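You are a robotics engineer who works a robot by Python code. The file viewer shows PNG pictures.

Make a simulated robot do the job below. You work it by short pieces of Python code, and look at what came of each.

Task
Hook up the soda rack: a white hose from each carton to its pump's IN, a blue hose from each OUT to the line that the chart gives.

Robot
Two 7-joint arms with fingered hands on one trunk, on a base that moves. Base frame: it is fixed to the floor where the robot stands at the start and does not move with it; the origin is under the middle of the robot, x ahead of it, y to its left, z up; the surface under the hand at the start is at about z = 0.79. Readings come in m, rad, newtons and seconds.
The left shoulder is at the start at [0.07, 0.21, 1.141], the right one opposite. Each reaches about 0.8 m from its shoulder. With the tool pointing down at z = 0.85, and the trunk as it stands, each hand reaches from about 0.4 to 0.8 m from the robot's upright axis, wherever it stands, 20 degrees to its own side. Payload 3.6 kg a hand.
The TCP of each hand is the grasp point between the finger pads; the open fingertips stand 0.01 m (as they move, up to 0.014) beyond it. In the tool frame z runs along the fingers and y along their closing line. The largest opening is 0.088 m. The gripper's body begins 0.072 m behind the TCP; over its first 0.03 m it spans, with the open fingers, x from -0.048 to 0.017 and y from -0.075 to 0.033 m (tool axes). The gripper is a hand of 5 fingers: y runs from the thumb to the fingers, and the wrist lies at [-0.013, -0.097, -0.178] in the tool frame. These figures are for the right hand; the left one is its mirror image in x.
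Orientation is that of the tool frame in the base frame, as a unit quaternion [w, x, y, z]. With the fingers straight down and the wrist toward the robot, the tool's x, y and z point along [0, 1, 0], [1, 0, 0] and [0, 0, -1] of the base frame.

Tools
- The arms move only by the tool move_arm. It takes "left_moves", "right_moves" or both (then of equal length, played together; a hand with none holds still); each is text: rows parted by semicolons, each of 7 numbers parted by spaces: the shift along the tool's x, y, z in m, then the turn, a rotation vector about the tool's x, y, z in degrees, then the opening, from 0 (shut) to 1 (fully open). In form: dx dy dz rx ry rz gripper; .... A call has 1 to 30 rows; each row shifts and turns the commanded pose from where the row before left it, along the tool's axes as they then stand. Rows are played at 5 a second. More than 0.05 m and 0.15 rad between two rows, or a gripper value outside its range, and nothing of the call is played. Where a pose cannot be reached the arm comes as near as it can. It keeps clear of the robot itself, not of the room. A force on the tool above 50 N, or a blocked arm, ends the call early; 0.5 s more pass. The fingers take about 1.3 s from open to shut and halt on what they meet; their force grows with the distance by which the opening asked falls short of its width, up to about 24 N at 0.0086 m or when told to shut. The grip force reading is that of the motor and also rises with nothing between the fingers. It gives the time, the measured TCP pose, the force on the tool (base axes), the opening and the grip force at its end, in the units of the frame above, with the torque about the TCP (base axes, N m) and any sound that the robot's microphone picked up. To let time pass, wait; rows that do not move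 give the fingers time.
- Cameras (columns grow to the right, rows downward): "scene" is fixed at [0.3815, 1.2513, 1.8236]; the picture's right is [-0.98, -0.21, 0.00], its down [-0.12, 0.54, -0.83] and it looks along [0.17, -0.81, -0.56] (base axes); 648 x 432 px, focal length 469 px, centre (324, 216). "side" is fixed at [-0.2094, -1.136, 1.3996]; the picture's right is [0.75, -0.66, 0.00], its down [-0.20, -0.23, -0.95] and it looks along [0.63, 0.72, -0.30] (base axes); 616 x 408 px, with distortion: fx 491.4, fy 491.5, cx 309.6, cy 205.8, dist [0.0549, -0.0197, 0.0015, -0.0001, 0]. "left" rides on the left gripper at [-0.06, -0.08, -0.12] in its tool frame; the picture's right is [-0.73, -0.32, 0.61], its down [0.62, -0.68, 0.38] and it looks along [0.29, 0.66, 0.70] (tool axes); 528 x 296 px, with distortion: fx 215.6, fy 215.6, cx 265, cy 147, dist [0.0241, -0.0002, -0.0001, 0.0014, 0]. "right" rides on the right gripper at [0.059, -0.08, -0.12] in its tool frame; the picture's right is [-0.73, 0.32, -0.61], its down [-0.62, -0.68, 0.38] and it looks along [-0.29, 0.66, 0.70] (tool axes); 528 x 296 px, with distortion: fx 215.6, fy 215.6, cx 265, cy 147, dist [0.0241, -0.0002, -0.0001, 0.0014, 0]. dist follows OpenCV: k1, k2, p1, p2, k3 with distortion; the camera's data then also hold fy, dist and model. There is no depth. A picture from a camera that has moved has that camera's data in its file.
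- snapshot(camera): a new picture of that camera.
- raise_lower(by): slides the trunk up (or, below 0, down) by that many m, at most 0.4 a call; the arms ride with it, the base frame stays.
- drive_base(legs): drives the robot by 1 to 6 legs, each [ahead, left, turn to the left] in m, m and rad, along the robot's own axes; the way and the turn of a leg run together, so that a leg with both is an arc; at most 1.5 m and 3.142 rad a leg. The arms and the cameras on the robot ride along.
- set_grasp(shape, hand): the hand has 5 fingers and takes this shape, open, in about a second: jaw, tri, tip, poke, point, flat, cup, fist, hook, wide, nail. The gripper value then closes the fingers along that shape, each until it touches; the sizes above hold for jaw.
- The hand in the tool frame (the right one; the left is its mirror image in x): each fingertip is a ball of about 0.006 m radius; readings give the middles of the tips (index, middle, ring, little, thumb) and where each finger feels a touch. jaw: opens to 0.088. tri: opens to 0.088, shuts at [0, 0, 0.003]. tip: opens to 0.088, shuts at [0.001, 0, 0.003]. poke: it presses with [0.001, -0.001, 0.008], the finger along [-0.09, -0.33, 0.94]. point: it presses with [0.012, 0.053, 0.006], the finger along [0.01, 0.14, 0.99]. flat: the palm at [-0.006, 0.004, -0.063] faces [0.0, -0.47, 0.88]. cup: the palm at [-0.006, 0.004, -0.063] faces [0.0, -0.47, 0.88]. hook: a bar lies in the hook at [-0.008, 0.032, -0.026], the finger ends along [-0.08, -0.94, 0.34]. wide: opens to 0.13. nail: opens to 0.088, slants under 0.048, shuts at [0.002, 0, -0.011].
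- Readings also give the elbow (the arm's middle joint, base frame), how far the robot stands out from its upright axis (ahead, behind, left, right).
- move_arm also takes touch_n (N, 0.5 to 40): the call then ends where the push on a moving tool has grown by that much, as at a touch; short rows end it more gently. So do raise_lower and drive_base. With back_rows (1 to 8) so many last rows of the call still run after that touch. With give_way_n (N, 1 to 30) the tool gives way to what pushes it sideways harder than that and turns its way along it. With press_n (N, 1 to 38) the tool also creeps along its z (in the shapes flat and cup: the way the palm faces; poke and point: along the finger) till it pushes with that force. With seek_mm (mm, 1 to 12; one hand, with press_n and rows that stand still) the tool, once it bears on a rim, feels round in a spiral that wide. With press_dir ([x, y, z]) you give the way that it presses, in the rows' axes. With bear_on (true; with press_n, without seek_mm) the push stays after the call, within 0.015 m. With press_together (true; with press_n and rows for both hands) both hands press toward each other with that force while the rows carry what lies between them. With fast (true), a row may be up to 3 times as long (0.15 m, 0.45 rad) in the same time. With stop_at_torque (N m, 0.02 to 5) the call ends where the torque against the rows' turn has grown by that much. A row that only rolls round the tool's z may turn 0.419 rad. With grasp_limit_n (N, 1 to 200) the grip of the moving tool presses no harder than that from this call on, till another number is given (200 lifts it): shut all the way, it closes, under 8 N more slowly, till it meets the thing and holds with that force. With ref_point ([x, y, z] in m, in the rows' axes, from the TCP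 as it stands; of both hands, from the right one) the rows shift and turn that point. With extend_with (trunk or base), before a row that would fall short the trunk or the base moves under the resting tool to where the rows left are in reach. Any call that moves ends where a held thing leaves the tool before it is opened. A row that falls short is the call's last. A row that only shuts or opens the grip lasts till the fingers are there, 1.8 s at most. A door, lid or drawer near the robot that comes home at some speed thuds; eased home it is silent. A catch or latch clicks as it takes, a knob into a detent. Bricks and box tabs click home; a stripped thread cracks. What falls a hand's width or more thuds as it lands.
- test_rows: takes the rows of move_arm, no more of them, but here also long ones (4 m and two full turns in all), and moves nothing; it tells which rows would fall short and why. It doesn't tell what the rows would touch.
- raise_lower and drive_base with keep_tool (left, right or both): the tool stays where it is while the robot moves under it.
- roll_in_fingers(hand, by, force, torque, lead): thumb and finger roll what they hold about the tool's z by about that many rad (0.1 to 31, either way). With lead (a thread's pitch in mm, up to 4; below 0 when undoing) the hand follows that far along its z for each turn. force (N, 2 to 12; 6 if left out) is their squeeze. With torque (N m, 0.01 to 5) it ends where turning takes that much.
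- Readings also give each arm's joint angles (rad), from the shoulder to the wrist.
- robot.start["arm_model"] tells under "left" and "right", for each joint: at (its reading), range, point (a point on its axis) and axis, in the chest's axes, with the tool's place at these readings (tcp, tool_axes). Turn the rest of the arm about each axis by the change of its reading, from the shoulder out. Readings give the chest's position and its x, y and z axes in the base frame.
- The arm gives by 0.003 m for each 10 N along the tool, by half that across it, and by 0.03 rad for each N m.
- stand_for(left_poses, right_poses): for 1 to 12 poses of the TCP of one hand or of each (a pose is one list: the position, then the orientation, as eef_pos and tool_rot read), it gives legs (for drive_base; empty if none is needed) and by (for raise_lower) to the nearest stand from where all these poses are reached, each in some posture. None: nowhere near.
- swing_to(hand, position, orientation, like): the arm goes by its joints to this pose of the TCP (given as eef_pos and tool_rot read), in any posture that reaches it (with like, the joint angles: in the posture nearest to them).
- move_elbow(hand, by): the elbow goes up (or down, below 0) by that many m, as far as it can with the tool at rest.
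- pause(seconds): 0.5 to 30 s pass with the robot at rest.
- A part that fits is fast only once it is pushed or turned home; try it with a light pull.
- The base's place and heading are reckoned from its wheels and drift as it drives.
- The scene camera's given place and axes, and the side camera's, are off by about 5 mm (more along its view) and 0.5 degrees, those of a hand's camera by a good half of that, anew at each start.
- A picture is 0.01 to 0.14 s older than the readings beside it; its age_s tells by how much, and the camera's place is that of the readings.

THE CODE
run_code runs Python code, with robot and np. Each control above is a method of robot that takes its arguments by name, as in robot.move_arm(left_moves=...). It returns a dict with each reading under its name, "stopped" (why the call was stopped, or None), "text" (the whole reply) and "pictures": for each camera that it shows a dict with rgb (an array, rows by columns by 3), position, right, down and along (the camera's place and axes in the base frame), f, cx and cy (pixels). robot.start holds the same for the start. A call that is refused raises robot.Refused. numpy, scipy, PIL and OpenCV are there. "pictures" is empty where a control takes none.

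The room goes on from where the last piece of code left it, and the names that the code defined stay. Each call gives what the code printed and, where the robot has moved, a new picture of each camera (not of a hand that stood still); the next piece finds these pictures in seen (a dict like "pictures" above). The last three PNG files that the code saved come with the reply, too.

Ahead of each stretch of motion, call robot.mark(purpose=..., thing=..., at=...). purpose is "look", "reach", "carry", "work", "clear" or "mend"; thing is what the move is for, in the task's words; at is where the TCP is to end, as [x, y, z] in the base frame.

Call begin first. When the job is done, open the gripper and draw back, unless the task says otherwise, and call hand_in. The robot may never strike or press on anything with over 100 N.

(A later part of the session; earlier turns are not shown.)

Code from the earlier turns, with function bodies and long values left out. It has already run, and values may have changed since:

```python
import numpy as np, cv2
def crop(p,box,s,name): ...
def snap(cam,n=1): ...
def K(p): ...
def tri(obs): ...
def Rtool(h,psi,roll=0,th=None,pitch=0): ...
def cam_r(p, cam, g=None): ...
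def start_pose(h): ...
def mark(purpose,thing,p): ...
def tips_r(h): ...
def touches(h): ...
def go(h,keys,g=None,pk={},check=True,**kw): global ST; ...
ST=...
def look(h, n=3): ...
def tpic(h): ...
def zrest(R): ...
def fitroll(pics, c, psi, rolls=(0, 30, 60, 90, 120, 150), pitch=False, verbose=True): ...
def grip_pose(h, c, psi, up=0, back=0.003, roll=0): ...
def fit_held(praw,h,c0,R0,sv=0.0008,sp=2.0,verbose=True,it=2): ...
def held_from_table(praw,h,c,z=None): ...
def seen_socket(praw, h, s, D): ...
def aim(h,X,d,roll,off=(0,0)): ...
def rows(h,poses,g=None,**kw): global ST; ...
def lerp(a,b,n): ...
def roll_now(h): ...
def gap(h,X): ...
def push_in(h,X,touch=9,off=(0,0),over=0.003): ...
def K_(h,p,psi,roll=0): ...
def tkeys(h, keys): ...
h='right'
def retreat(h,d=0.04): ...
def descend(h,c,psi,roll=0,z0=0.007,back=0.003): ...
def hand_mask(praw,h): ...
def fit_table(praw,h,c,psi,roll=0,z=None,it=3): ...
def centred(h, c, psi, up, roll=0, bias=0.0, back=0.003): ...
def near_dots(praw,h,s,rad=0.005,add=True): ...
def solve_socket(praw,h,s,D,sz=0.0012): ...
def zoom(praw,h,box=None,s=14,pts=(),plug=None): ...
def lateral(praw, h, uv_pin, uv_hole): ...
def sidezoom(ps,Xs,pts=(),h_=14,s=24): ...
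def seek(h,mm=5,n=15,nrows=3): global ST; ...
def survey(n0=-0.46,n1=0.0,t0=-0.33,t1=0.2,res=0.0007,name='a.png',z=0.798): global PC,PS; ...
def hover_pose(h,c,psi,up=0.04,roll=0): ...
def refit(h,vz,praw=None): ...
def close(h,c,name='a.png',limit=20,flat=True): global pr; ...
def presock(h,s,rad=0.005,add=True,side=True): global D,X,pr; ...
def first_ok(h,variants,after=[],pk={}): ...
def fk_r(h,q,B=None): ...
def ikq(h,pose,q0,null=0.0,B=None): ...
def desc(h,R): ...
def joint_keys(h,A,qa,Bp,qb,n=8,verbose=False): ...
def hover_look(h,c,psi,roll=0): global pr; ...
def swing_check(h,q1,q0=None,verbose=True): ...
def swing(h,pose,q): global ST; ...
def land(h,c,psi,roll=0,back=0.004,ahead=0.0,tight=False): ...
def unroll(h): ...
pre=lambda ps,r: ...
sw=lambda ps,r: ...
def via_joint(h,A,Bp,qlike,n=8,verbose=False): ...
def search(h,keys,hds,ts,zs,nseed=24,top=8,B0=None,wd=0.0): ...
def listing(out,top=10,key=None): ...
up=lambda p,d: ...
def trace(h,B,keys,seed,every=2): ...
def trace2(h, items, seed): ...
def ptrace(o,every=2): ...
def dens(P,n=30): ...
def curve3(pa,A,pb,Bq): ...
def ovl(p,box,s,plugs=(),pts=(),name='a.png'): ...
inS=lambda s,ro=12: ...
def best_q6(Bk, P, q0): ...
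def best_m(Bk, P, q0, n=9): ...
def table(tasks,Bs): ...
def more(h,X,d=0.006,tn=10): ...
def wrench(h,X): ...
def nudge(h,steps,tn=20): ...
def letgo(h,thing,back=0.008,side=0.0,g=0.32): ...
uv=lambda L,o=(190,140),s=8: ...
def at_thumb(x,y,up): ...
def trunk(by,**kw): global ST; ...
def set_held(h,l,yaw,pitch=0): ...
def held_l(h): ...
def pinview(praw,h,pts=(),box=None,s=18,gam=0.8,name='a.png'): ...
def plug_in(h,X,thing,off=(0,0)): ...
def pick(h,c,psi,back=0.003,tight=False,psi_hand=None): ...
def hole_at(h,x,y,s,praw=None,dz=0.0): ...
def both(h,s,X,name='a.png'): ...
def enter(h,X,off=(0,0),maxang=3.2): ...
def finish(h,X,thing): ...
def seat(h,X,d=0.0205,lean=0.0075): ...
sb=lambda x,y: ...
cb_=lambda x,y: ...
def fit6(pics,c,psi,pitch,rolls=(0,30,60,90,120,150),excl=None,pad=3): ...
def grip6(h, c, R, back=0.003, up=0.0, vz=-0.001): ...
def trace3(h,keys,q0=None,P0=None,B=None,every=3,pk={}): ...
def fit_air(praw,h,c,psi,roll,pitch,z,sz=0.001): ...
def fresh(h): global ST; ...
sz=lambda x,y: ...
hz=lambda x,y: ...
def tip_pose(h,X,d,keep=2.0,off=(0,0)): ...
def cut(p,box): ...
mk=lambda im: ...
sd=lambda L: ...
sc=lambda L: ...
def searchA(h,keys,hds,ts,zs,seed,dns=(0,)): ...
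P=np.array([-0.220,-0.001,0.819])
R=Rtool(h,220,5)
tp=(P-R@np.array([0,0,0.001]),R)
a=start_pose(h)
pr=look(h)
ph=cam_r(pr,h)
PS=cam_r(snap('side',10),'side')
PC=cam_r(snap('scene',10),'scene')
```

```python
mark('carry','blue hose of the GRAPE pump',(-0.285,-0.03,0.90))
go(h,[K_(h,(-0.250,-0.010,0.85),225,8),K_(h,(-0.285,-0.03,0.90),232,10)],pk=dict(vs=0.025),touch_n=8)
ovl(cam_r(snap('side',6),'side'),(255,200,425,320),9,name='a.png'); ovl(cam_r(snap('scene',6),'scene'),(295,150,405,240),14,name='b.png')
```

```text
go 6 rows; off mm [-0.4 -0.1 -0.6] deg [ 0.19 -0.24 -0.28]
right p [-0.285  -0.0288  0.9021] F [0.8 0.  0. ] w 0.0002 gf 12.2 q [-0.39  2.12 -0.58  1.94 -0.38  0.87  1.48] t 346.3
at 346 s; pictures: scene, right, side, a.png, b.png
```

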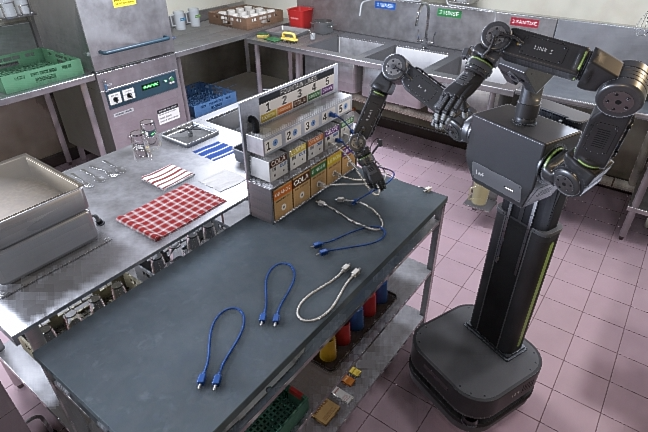

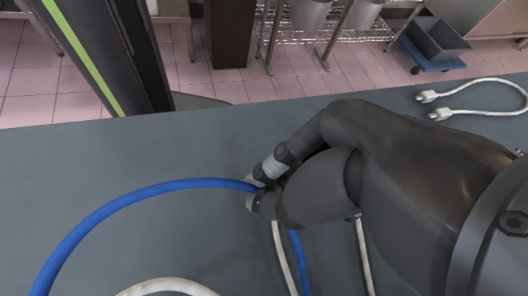

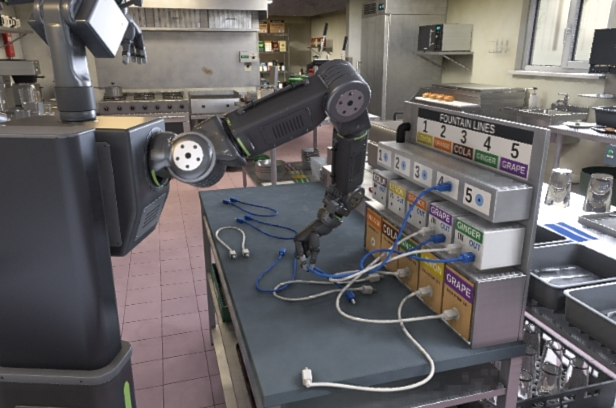

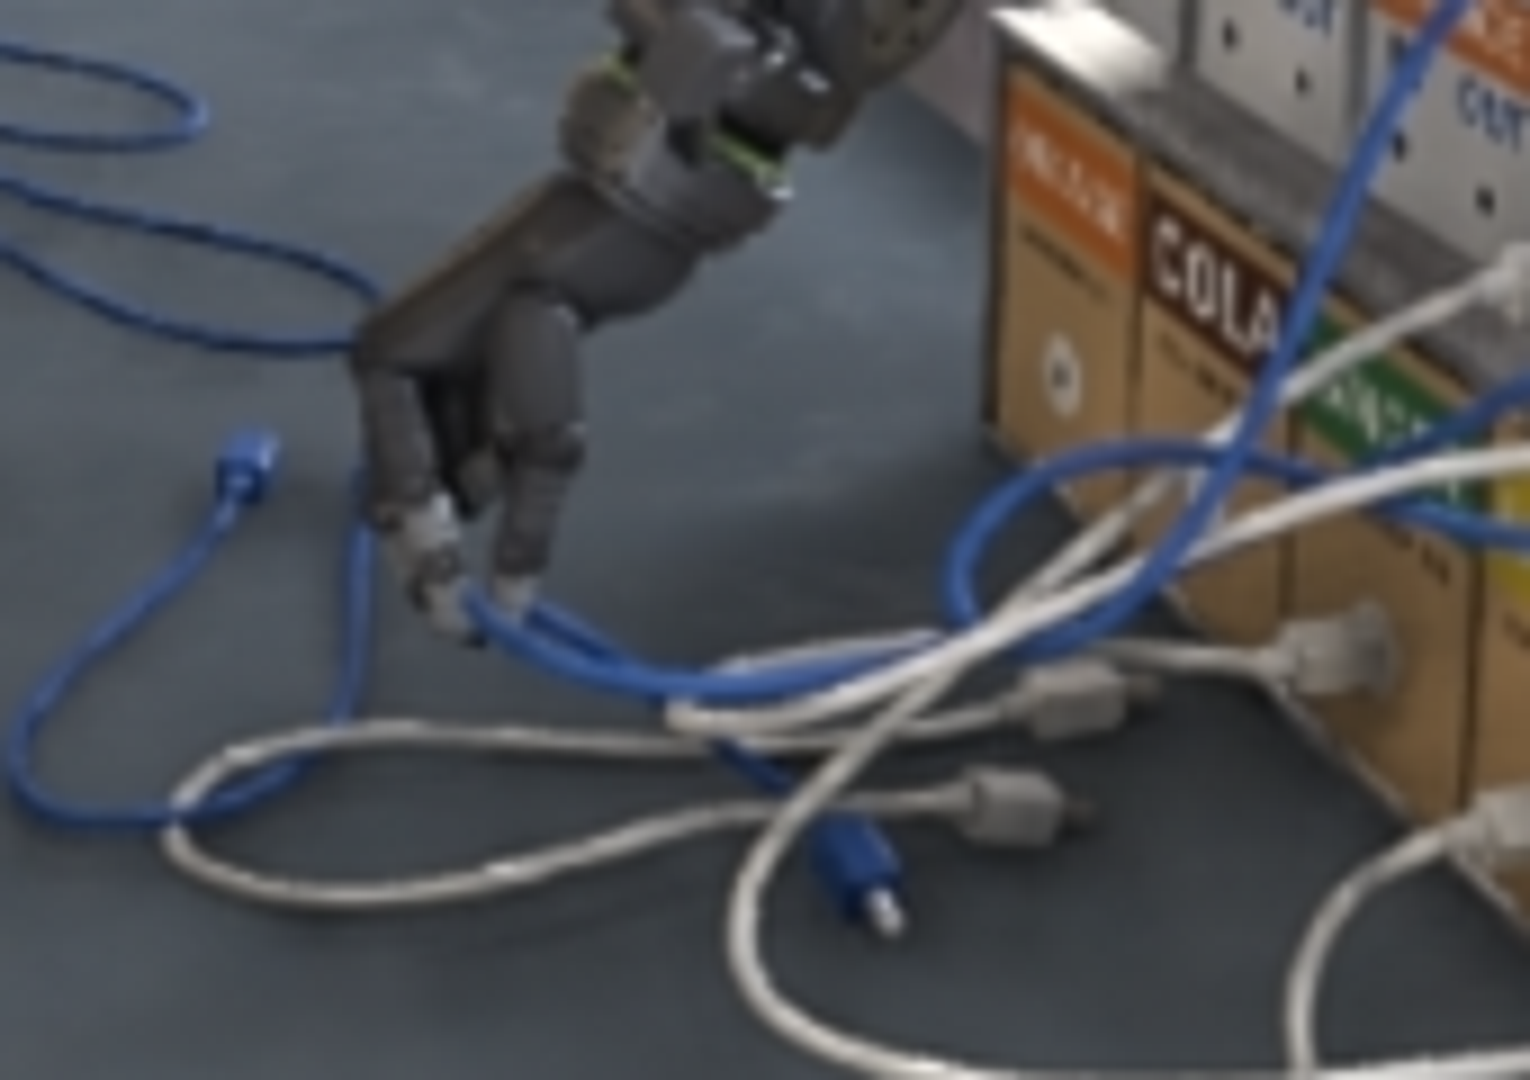

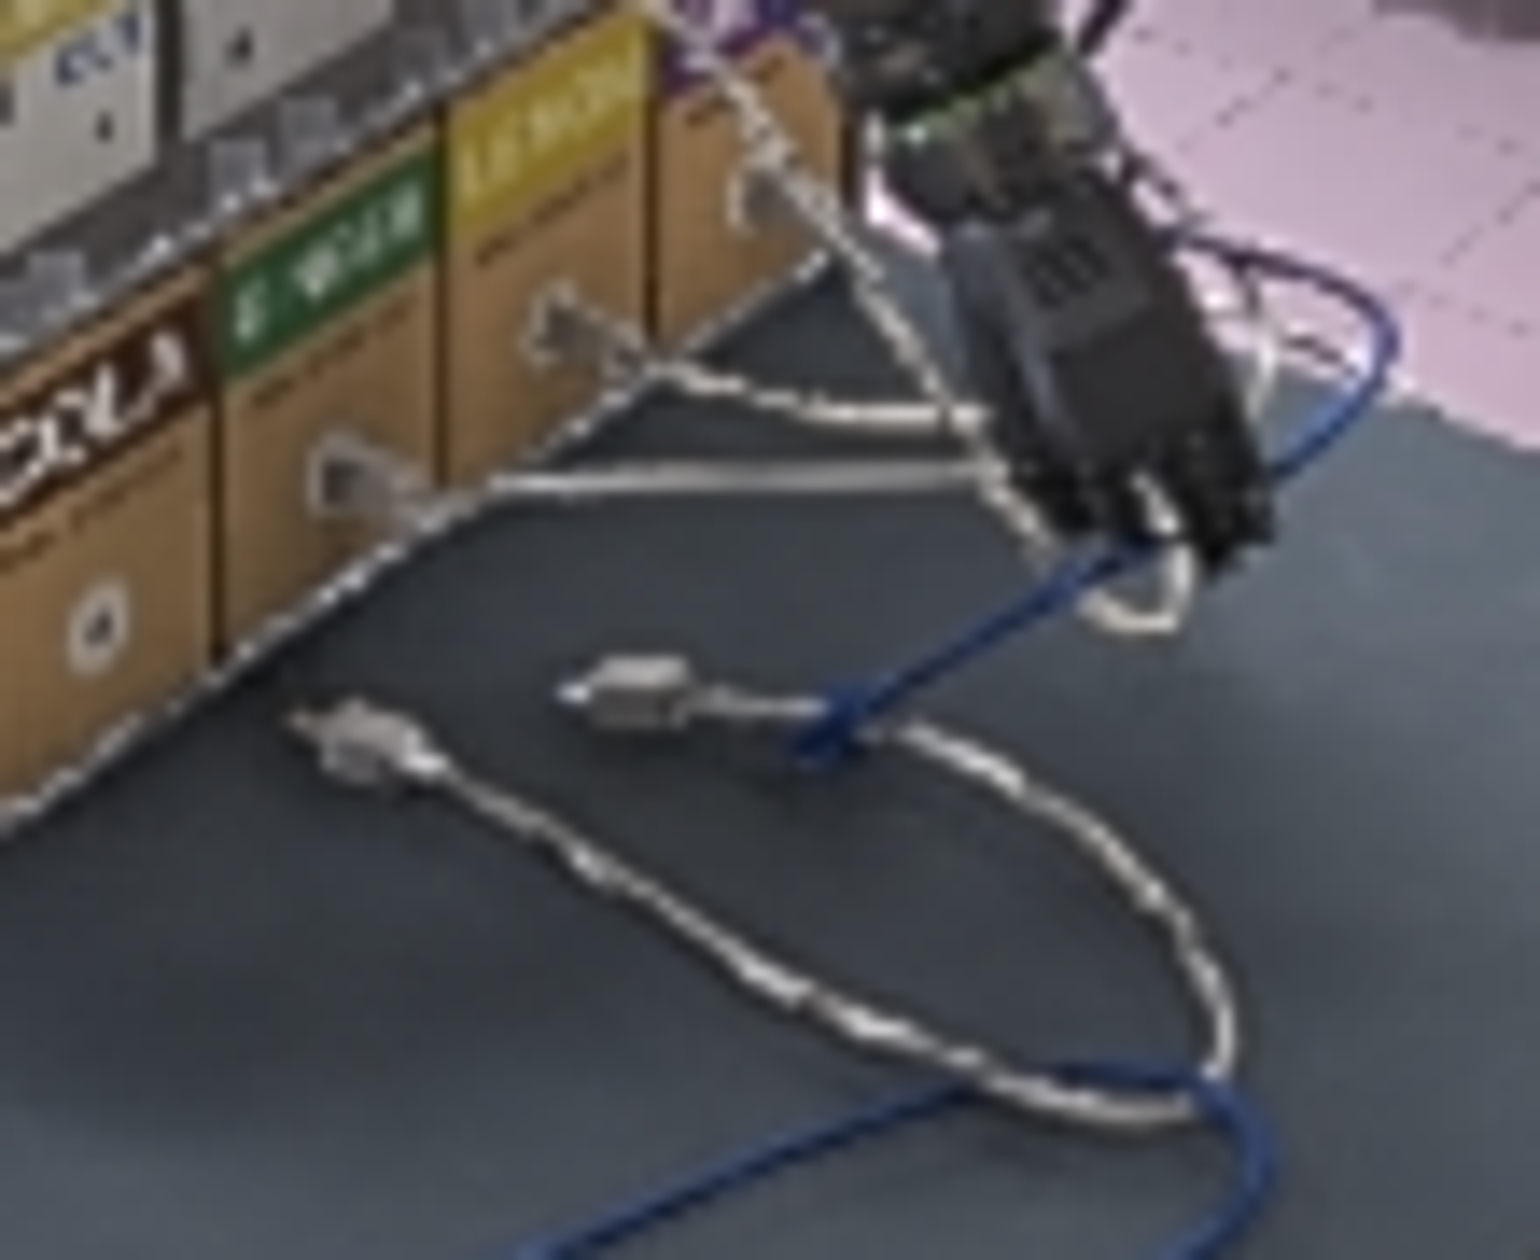

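```python
PS=cam_r(snap('side',6),'side'); PC=cam_r(snap('scene',6),'scene')
print(tri([(PS,np.array([350,296.1])-0.45),(PC,np.array([353.2,203.6])-0.45)]))
mark('carry','blue hose of the GRAPE pump',(-0.27,-0.02,0.965))
go(h,[K_(h,(-0.285,-0.025,0.935),245,12),K_(h,(-0.27,-0.02,0.965),275,15)],pk=dict(vs=0.025,ws=0.1),touch_n=8)
ovl(cam_r(snap('side',6),'side'),(255,200,425,320),9,name='a.png'); ovl(cam_r(snap('scene',6),'scene'),(295,150,405,240),14,name='b.png')
```

```text
(array([-0.1665, -0.0111,  0.7969]), [array([-0.3,  0.3]), array([-0.2, -0.2])])
go 9 rows; off mm [-1.4  0.3 -1. ] deg [-0.   -0.15 -0.11]
right p [-0.2722 -0.0185  0.9666] F [ 0.3 -0.6 -0.5] w 0.0002 gf 12.2 q [-0.39  2.31 -0.33  2.07 -0.73  1.1   1.33] t 349.9
at 351 s; pictures: scene, right, side, a.png, b.png
```

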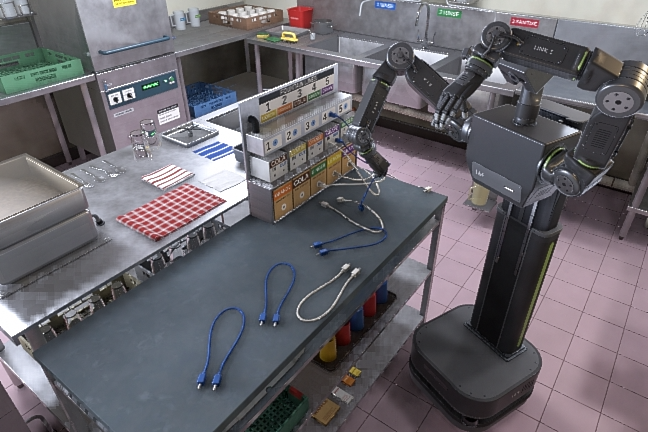

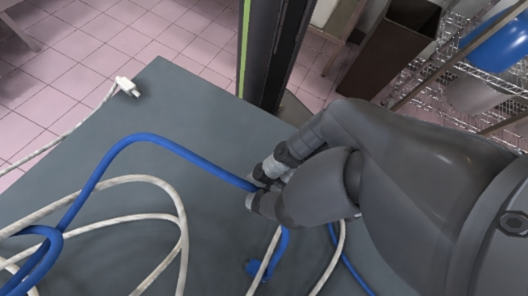

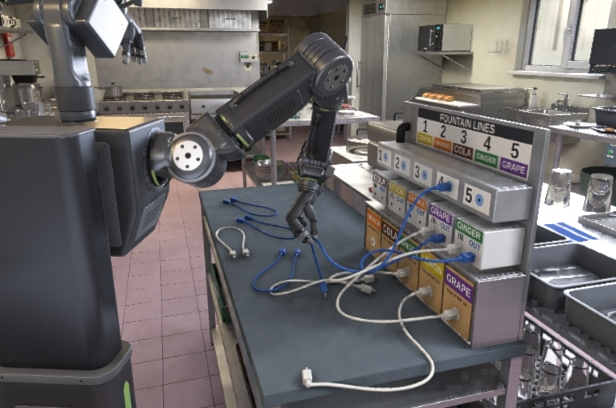

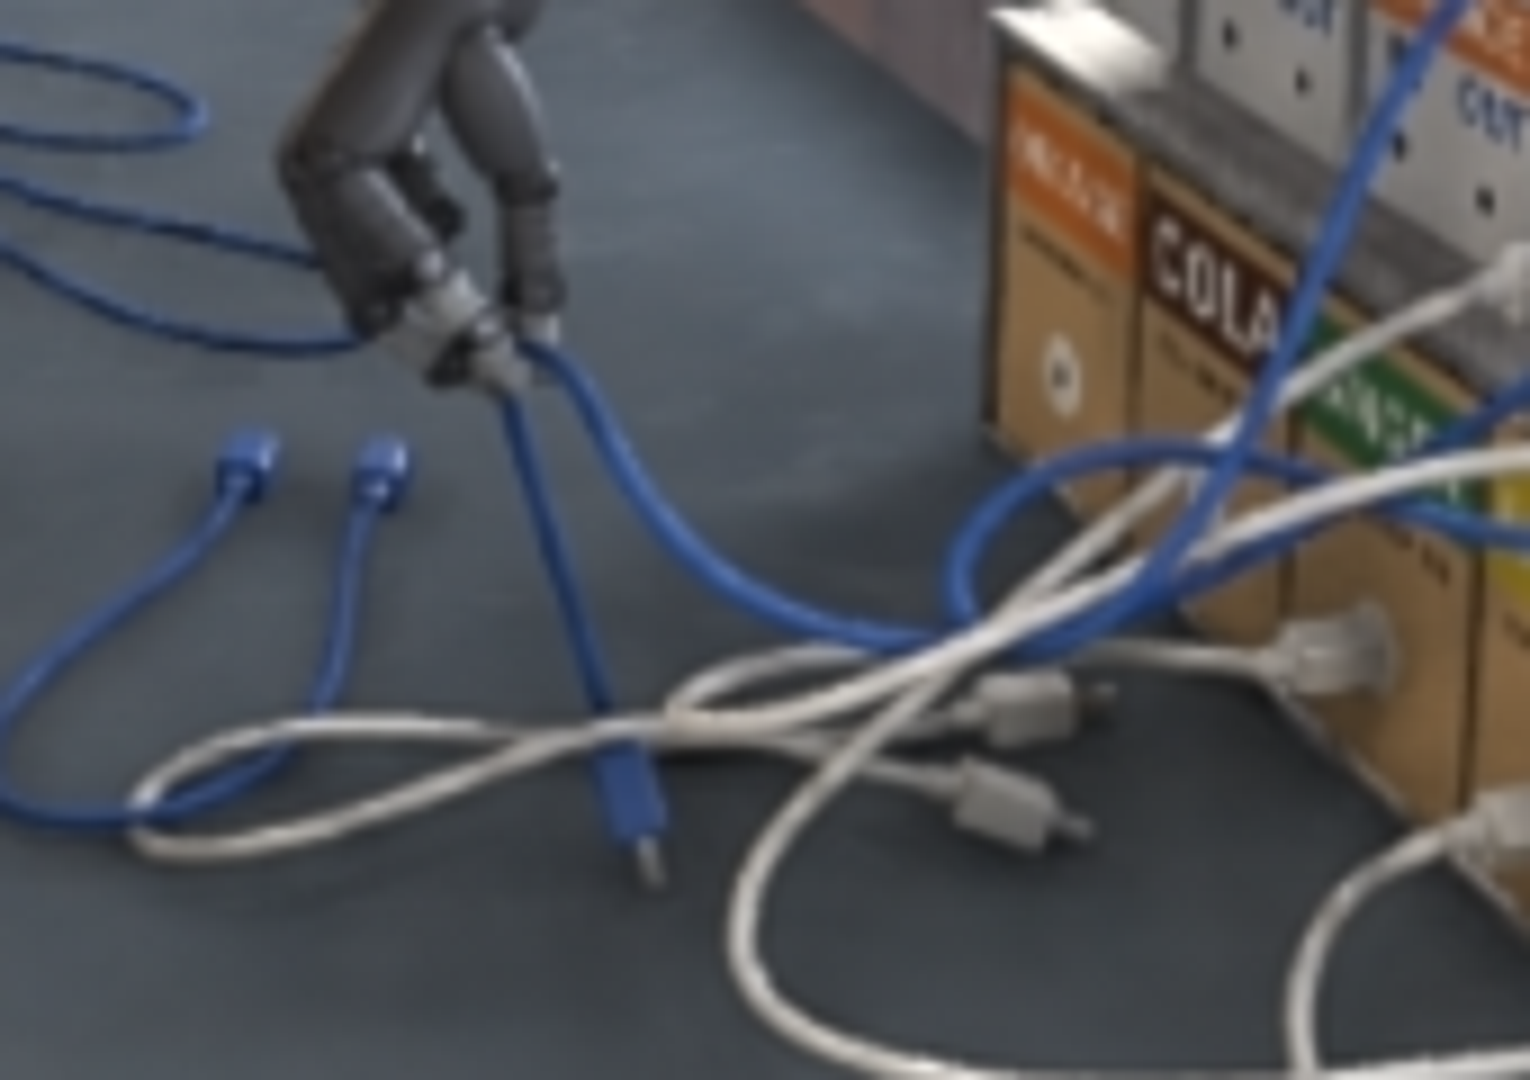

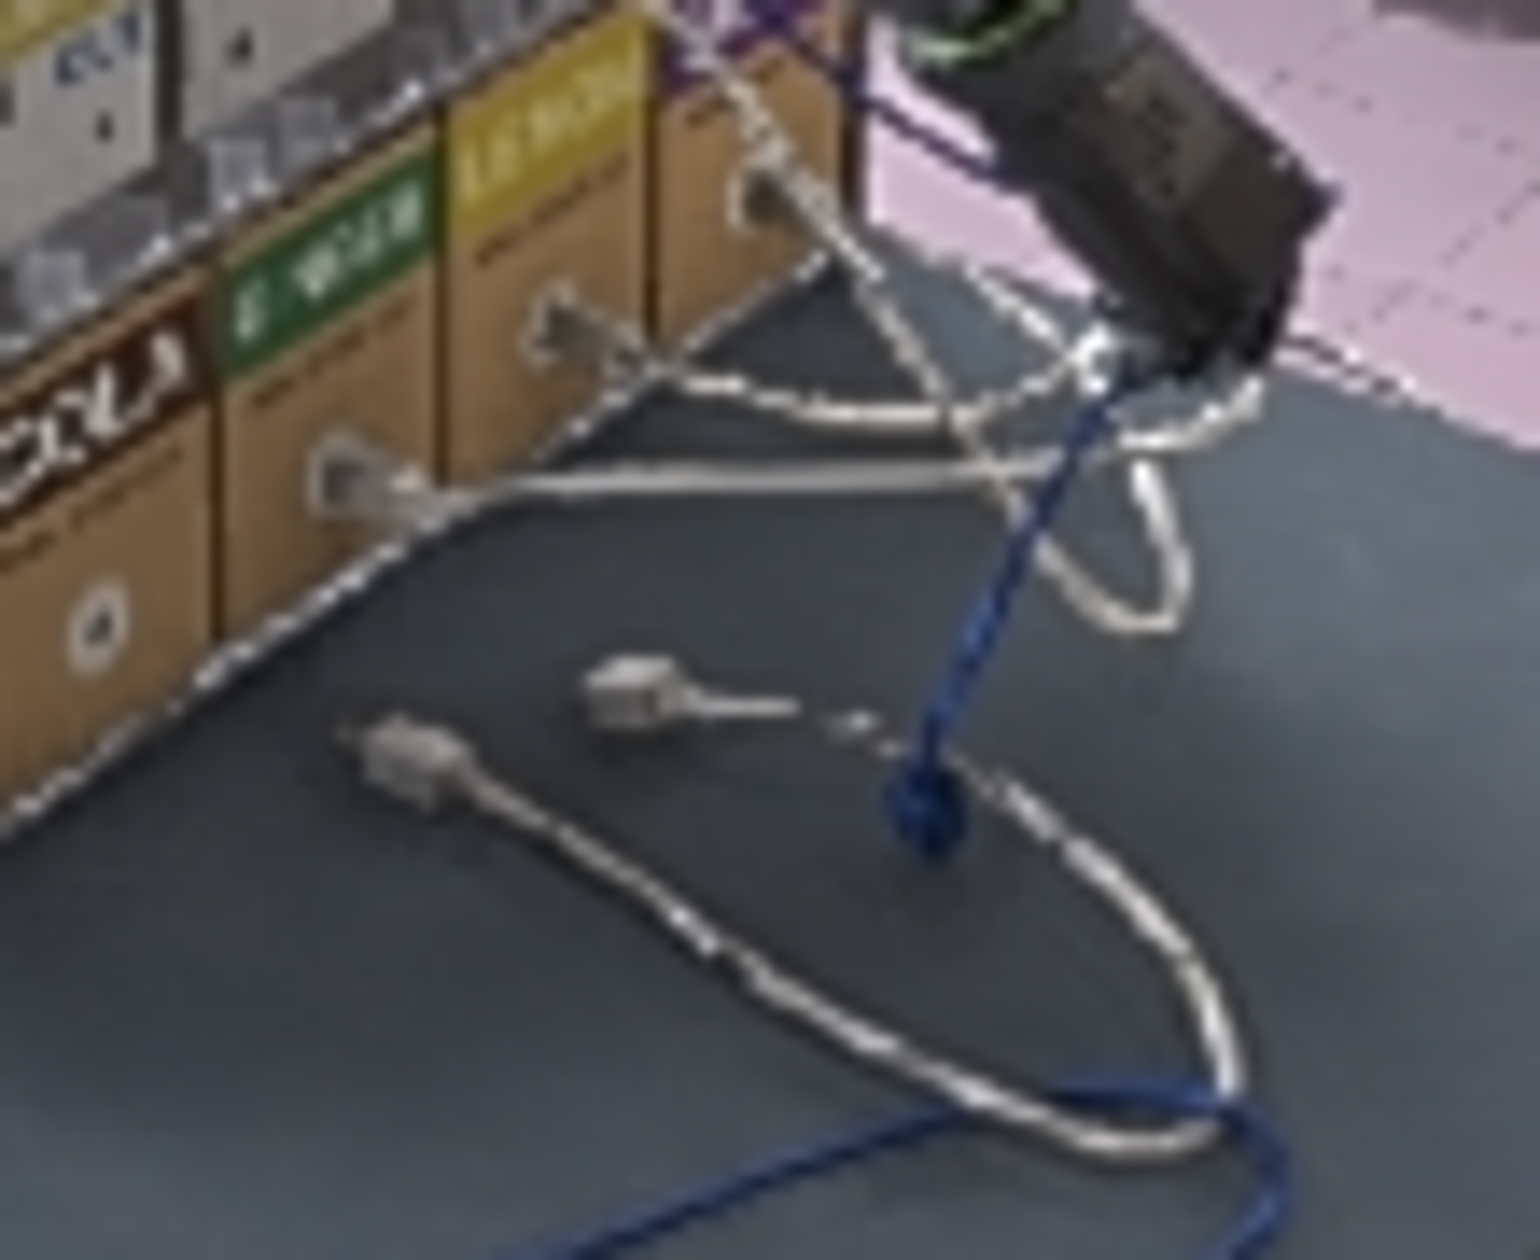

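```python
mark('carry','blue hose of the GRAPE pump',(-0.245,0.03,0.98))
go(h,[K_(h,(-0.255,0.015,0.975),310,15),K_(h,(-0.24,0.035,0.98),350,10)],pk=dict(vs=0.025,ws=0.12),touch_n=8)
def views(b1=(255,200,425,320),b2=(295,150,405,240),pts=(),plugs=()):
    global PS,PC
    PS=cam_r(snap('side',6),'side'); PC=cam_r(snap('scene',6),'scene')
    s1=int(1500/(b1[2]-b1[0])); s2=int(1400/(b2[2]-b2[0])); ovl(PS,b1,s1,plugs,pts,name='a.png'); ovl(PC,b2,s2,plugs,pts,name='b.png'); print('scales',b1[:2],s1,b2[:2],s2)
    globals()['VW']=(b1,s1,b2,s2)
def vtri(u1,u2):
    b1,s1,b2,s2=VW; X_,e=tri([(PS,(np.array(u1)+0.5)/s1-0.5+b1[:2]),(PC,(np.array(u2)+0.5)/s2-0.5+b2[:2])]); print(X_.round(4),e); return X_
views()
```

```text
go 12 rows; off mm [-0.3  1.6  0.6] deg [ 0.07 -0.43 -0.35]
right p [-0.2416  0.0364  0.9833] F [ 0.7 -0.9 -0.9] w 0.0002 gf 11.4 q [-0.51  2.41 -0.05  2.23 -1.31  1.25  0.74] t 354.1
scales (255, 200) 8 (295, 150) 12
at 356 s; pictures: scene, right, side, a.png, b.png
```

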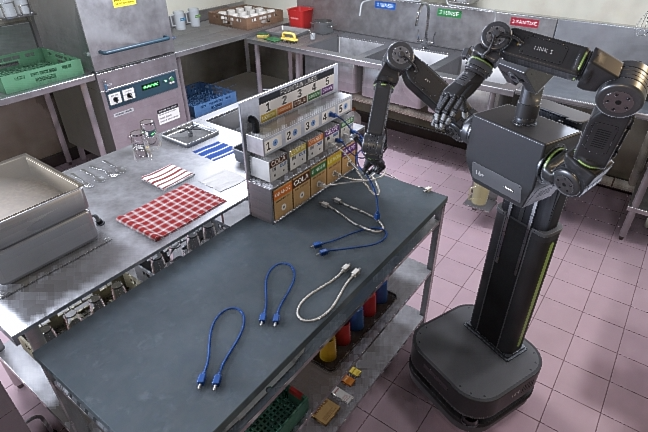

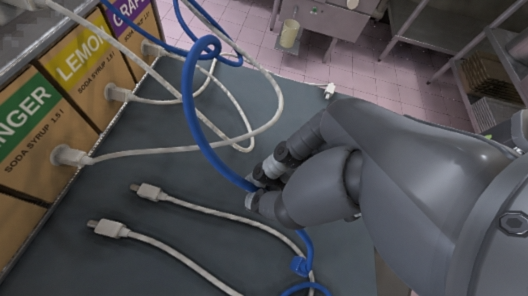

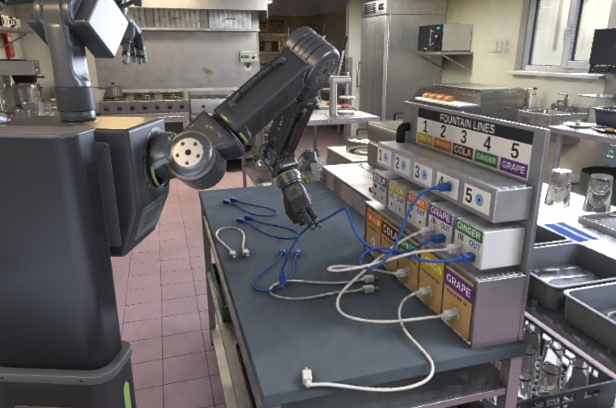

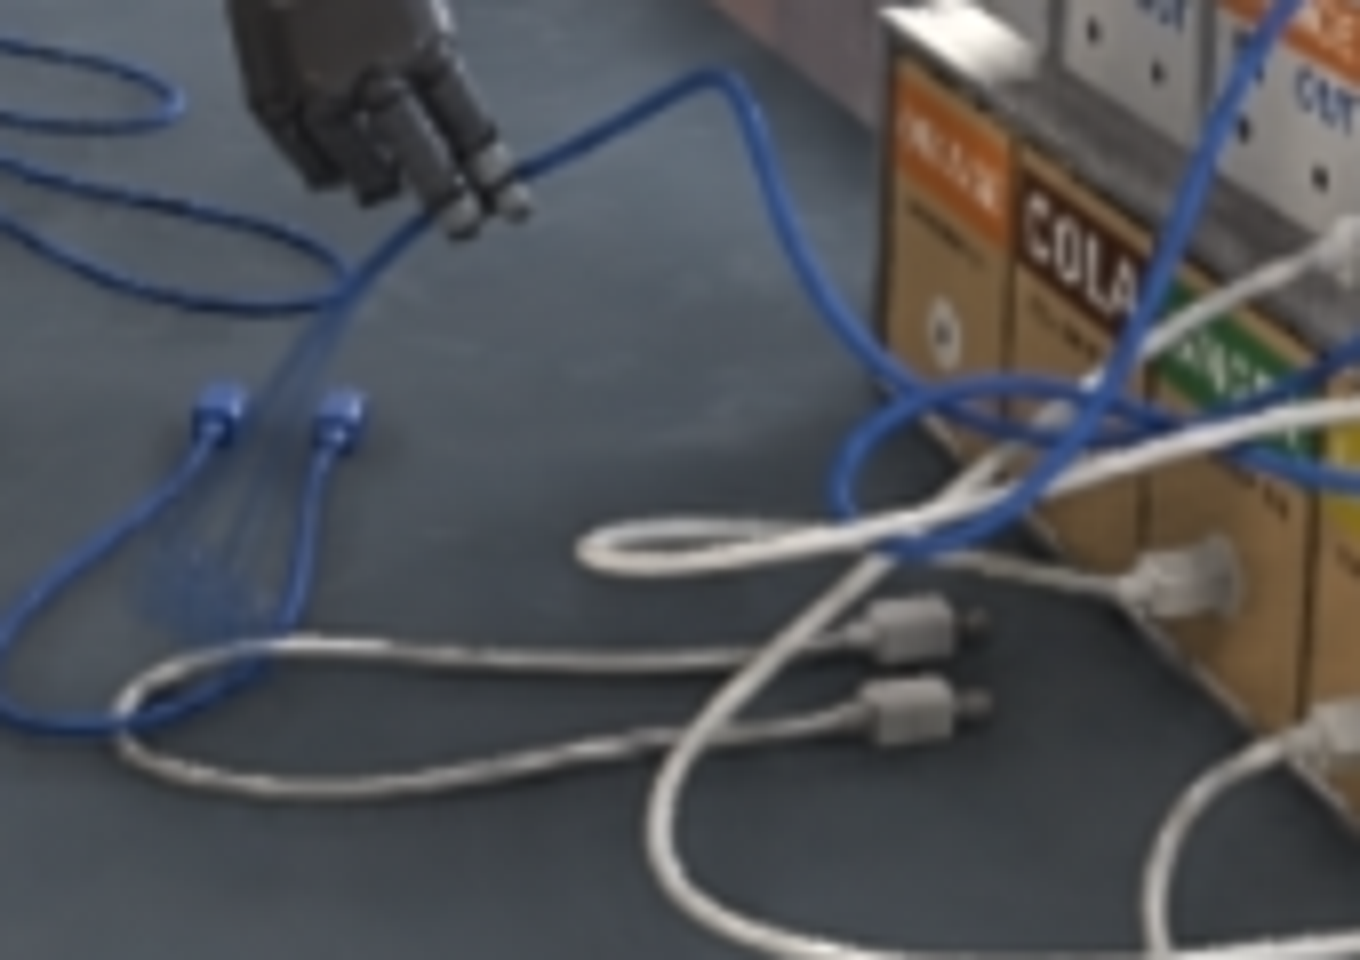

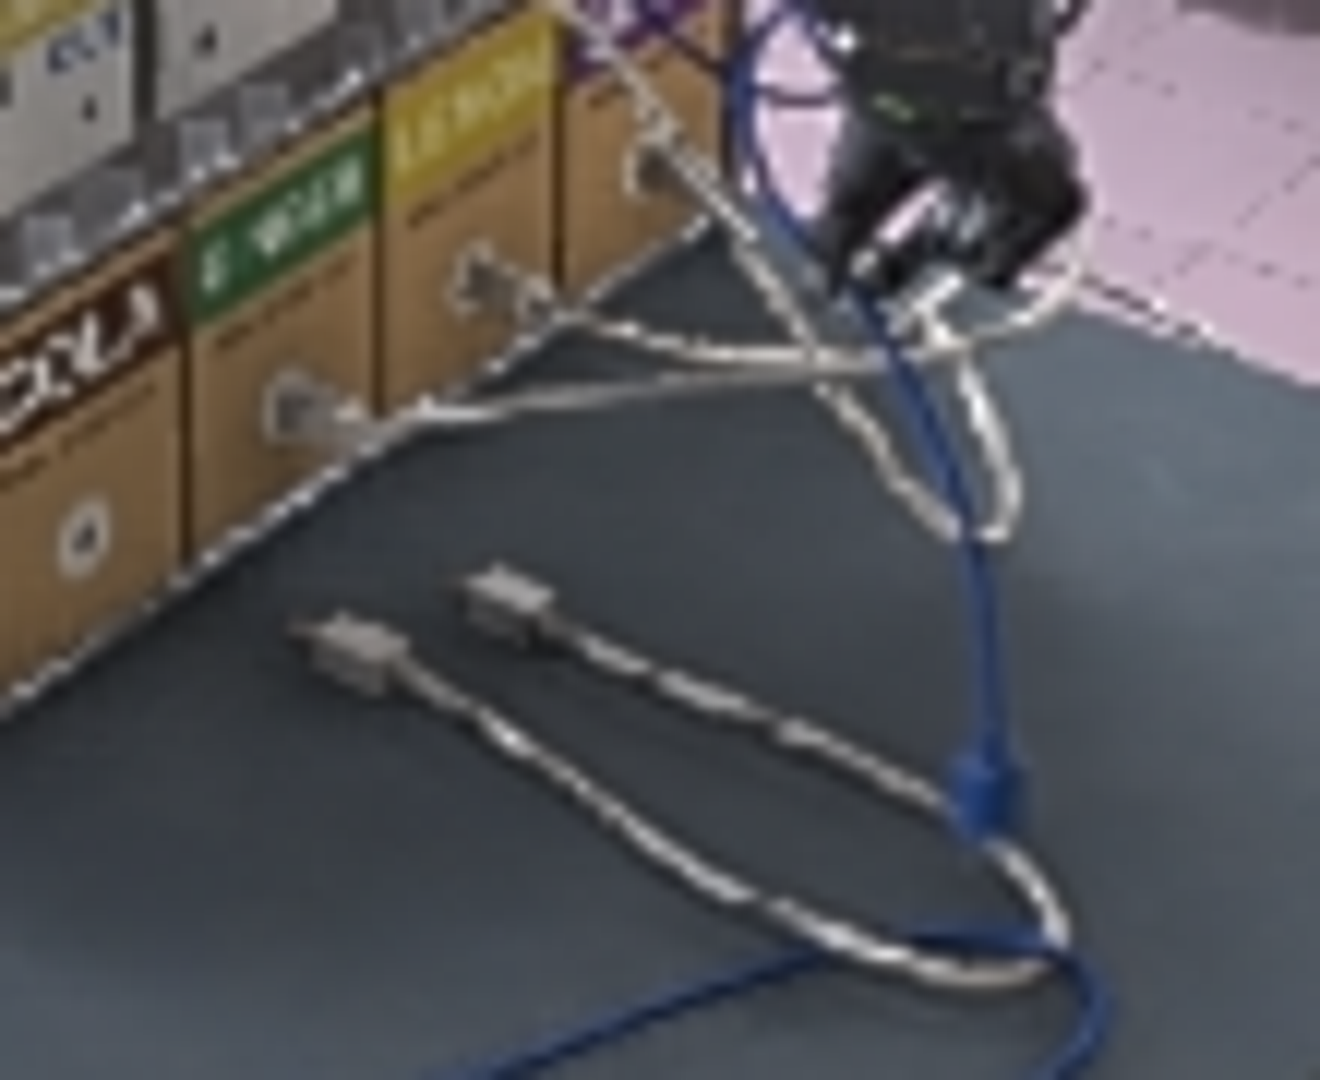

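```python
views((255,200,355,310),(345,160,405,235)); pr=snap(h,1); crop(pr,(220,150,400,296),7,'c.png')
```

```text
scales (255, 200) 15 (345, 160) 23
at 358 s; pictures: a.png, b.png, c.png
```

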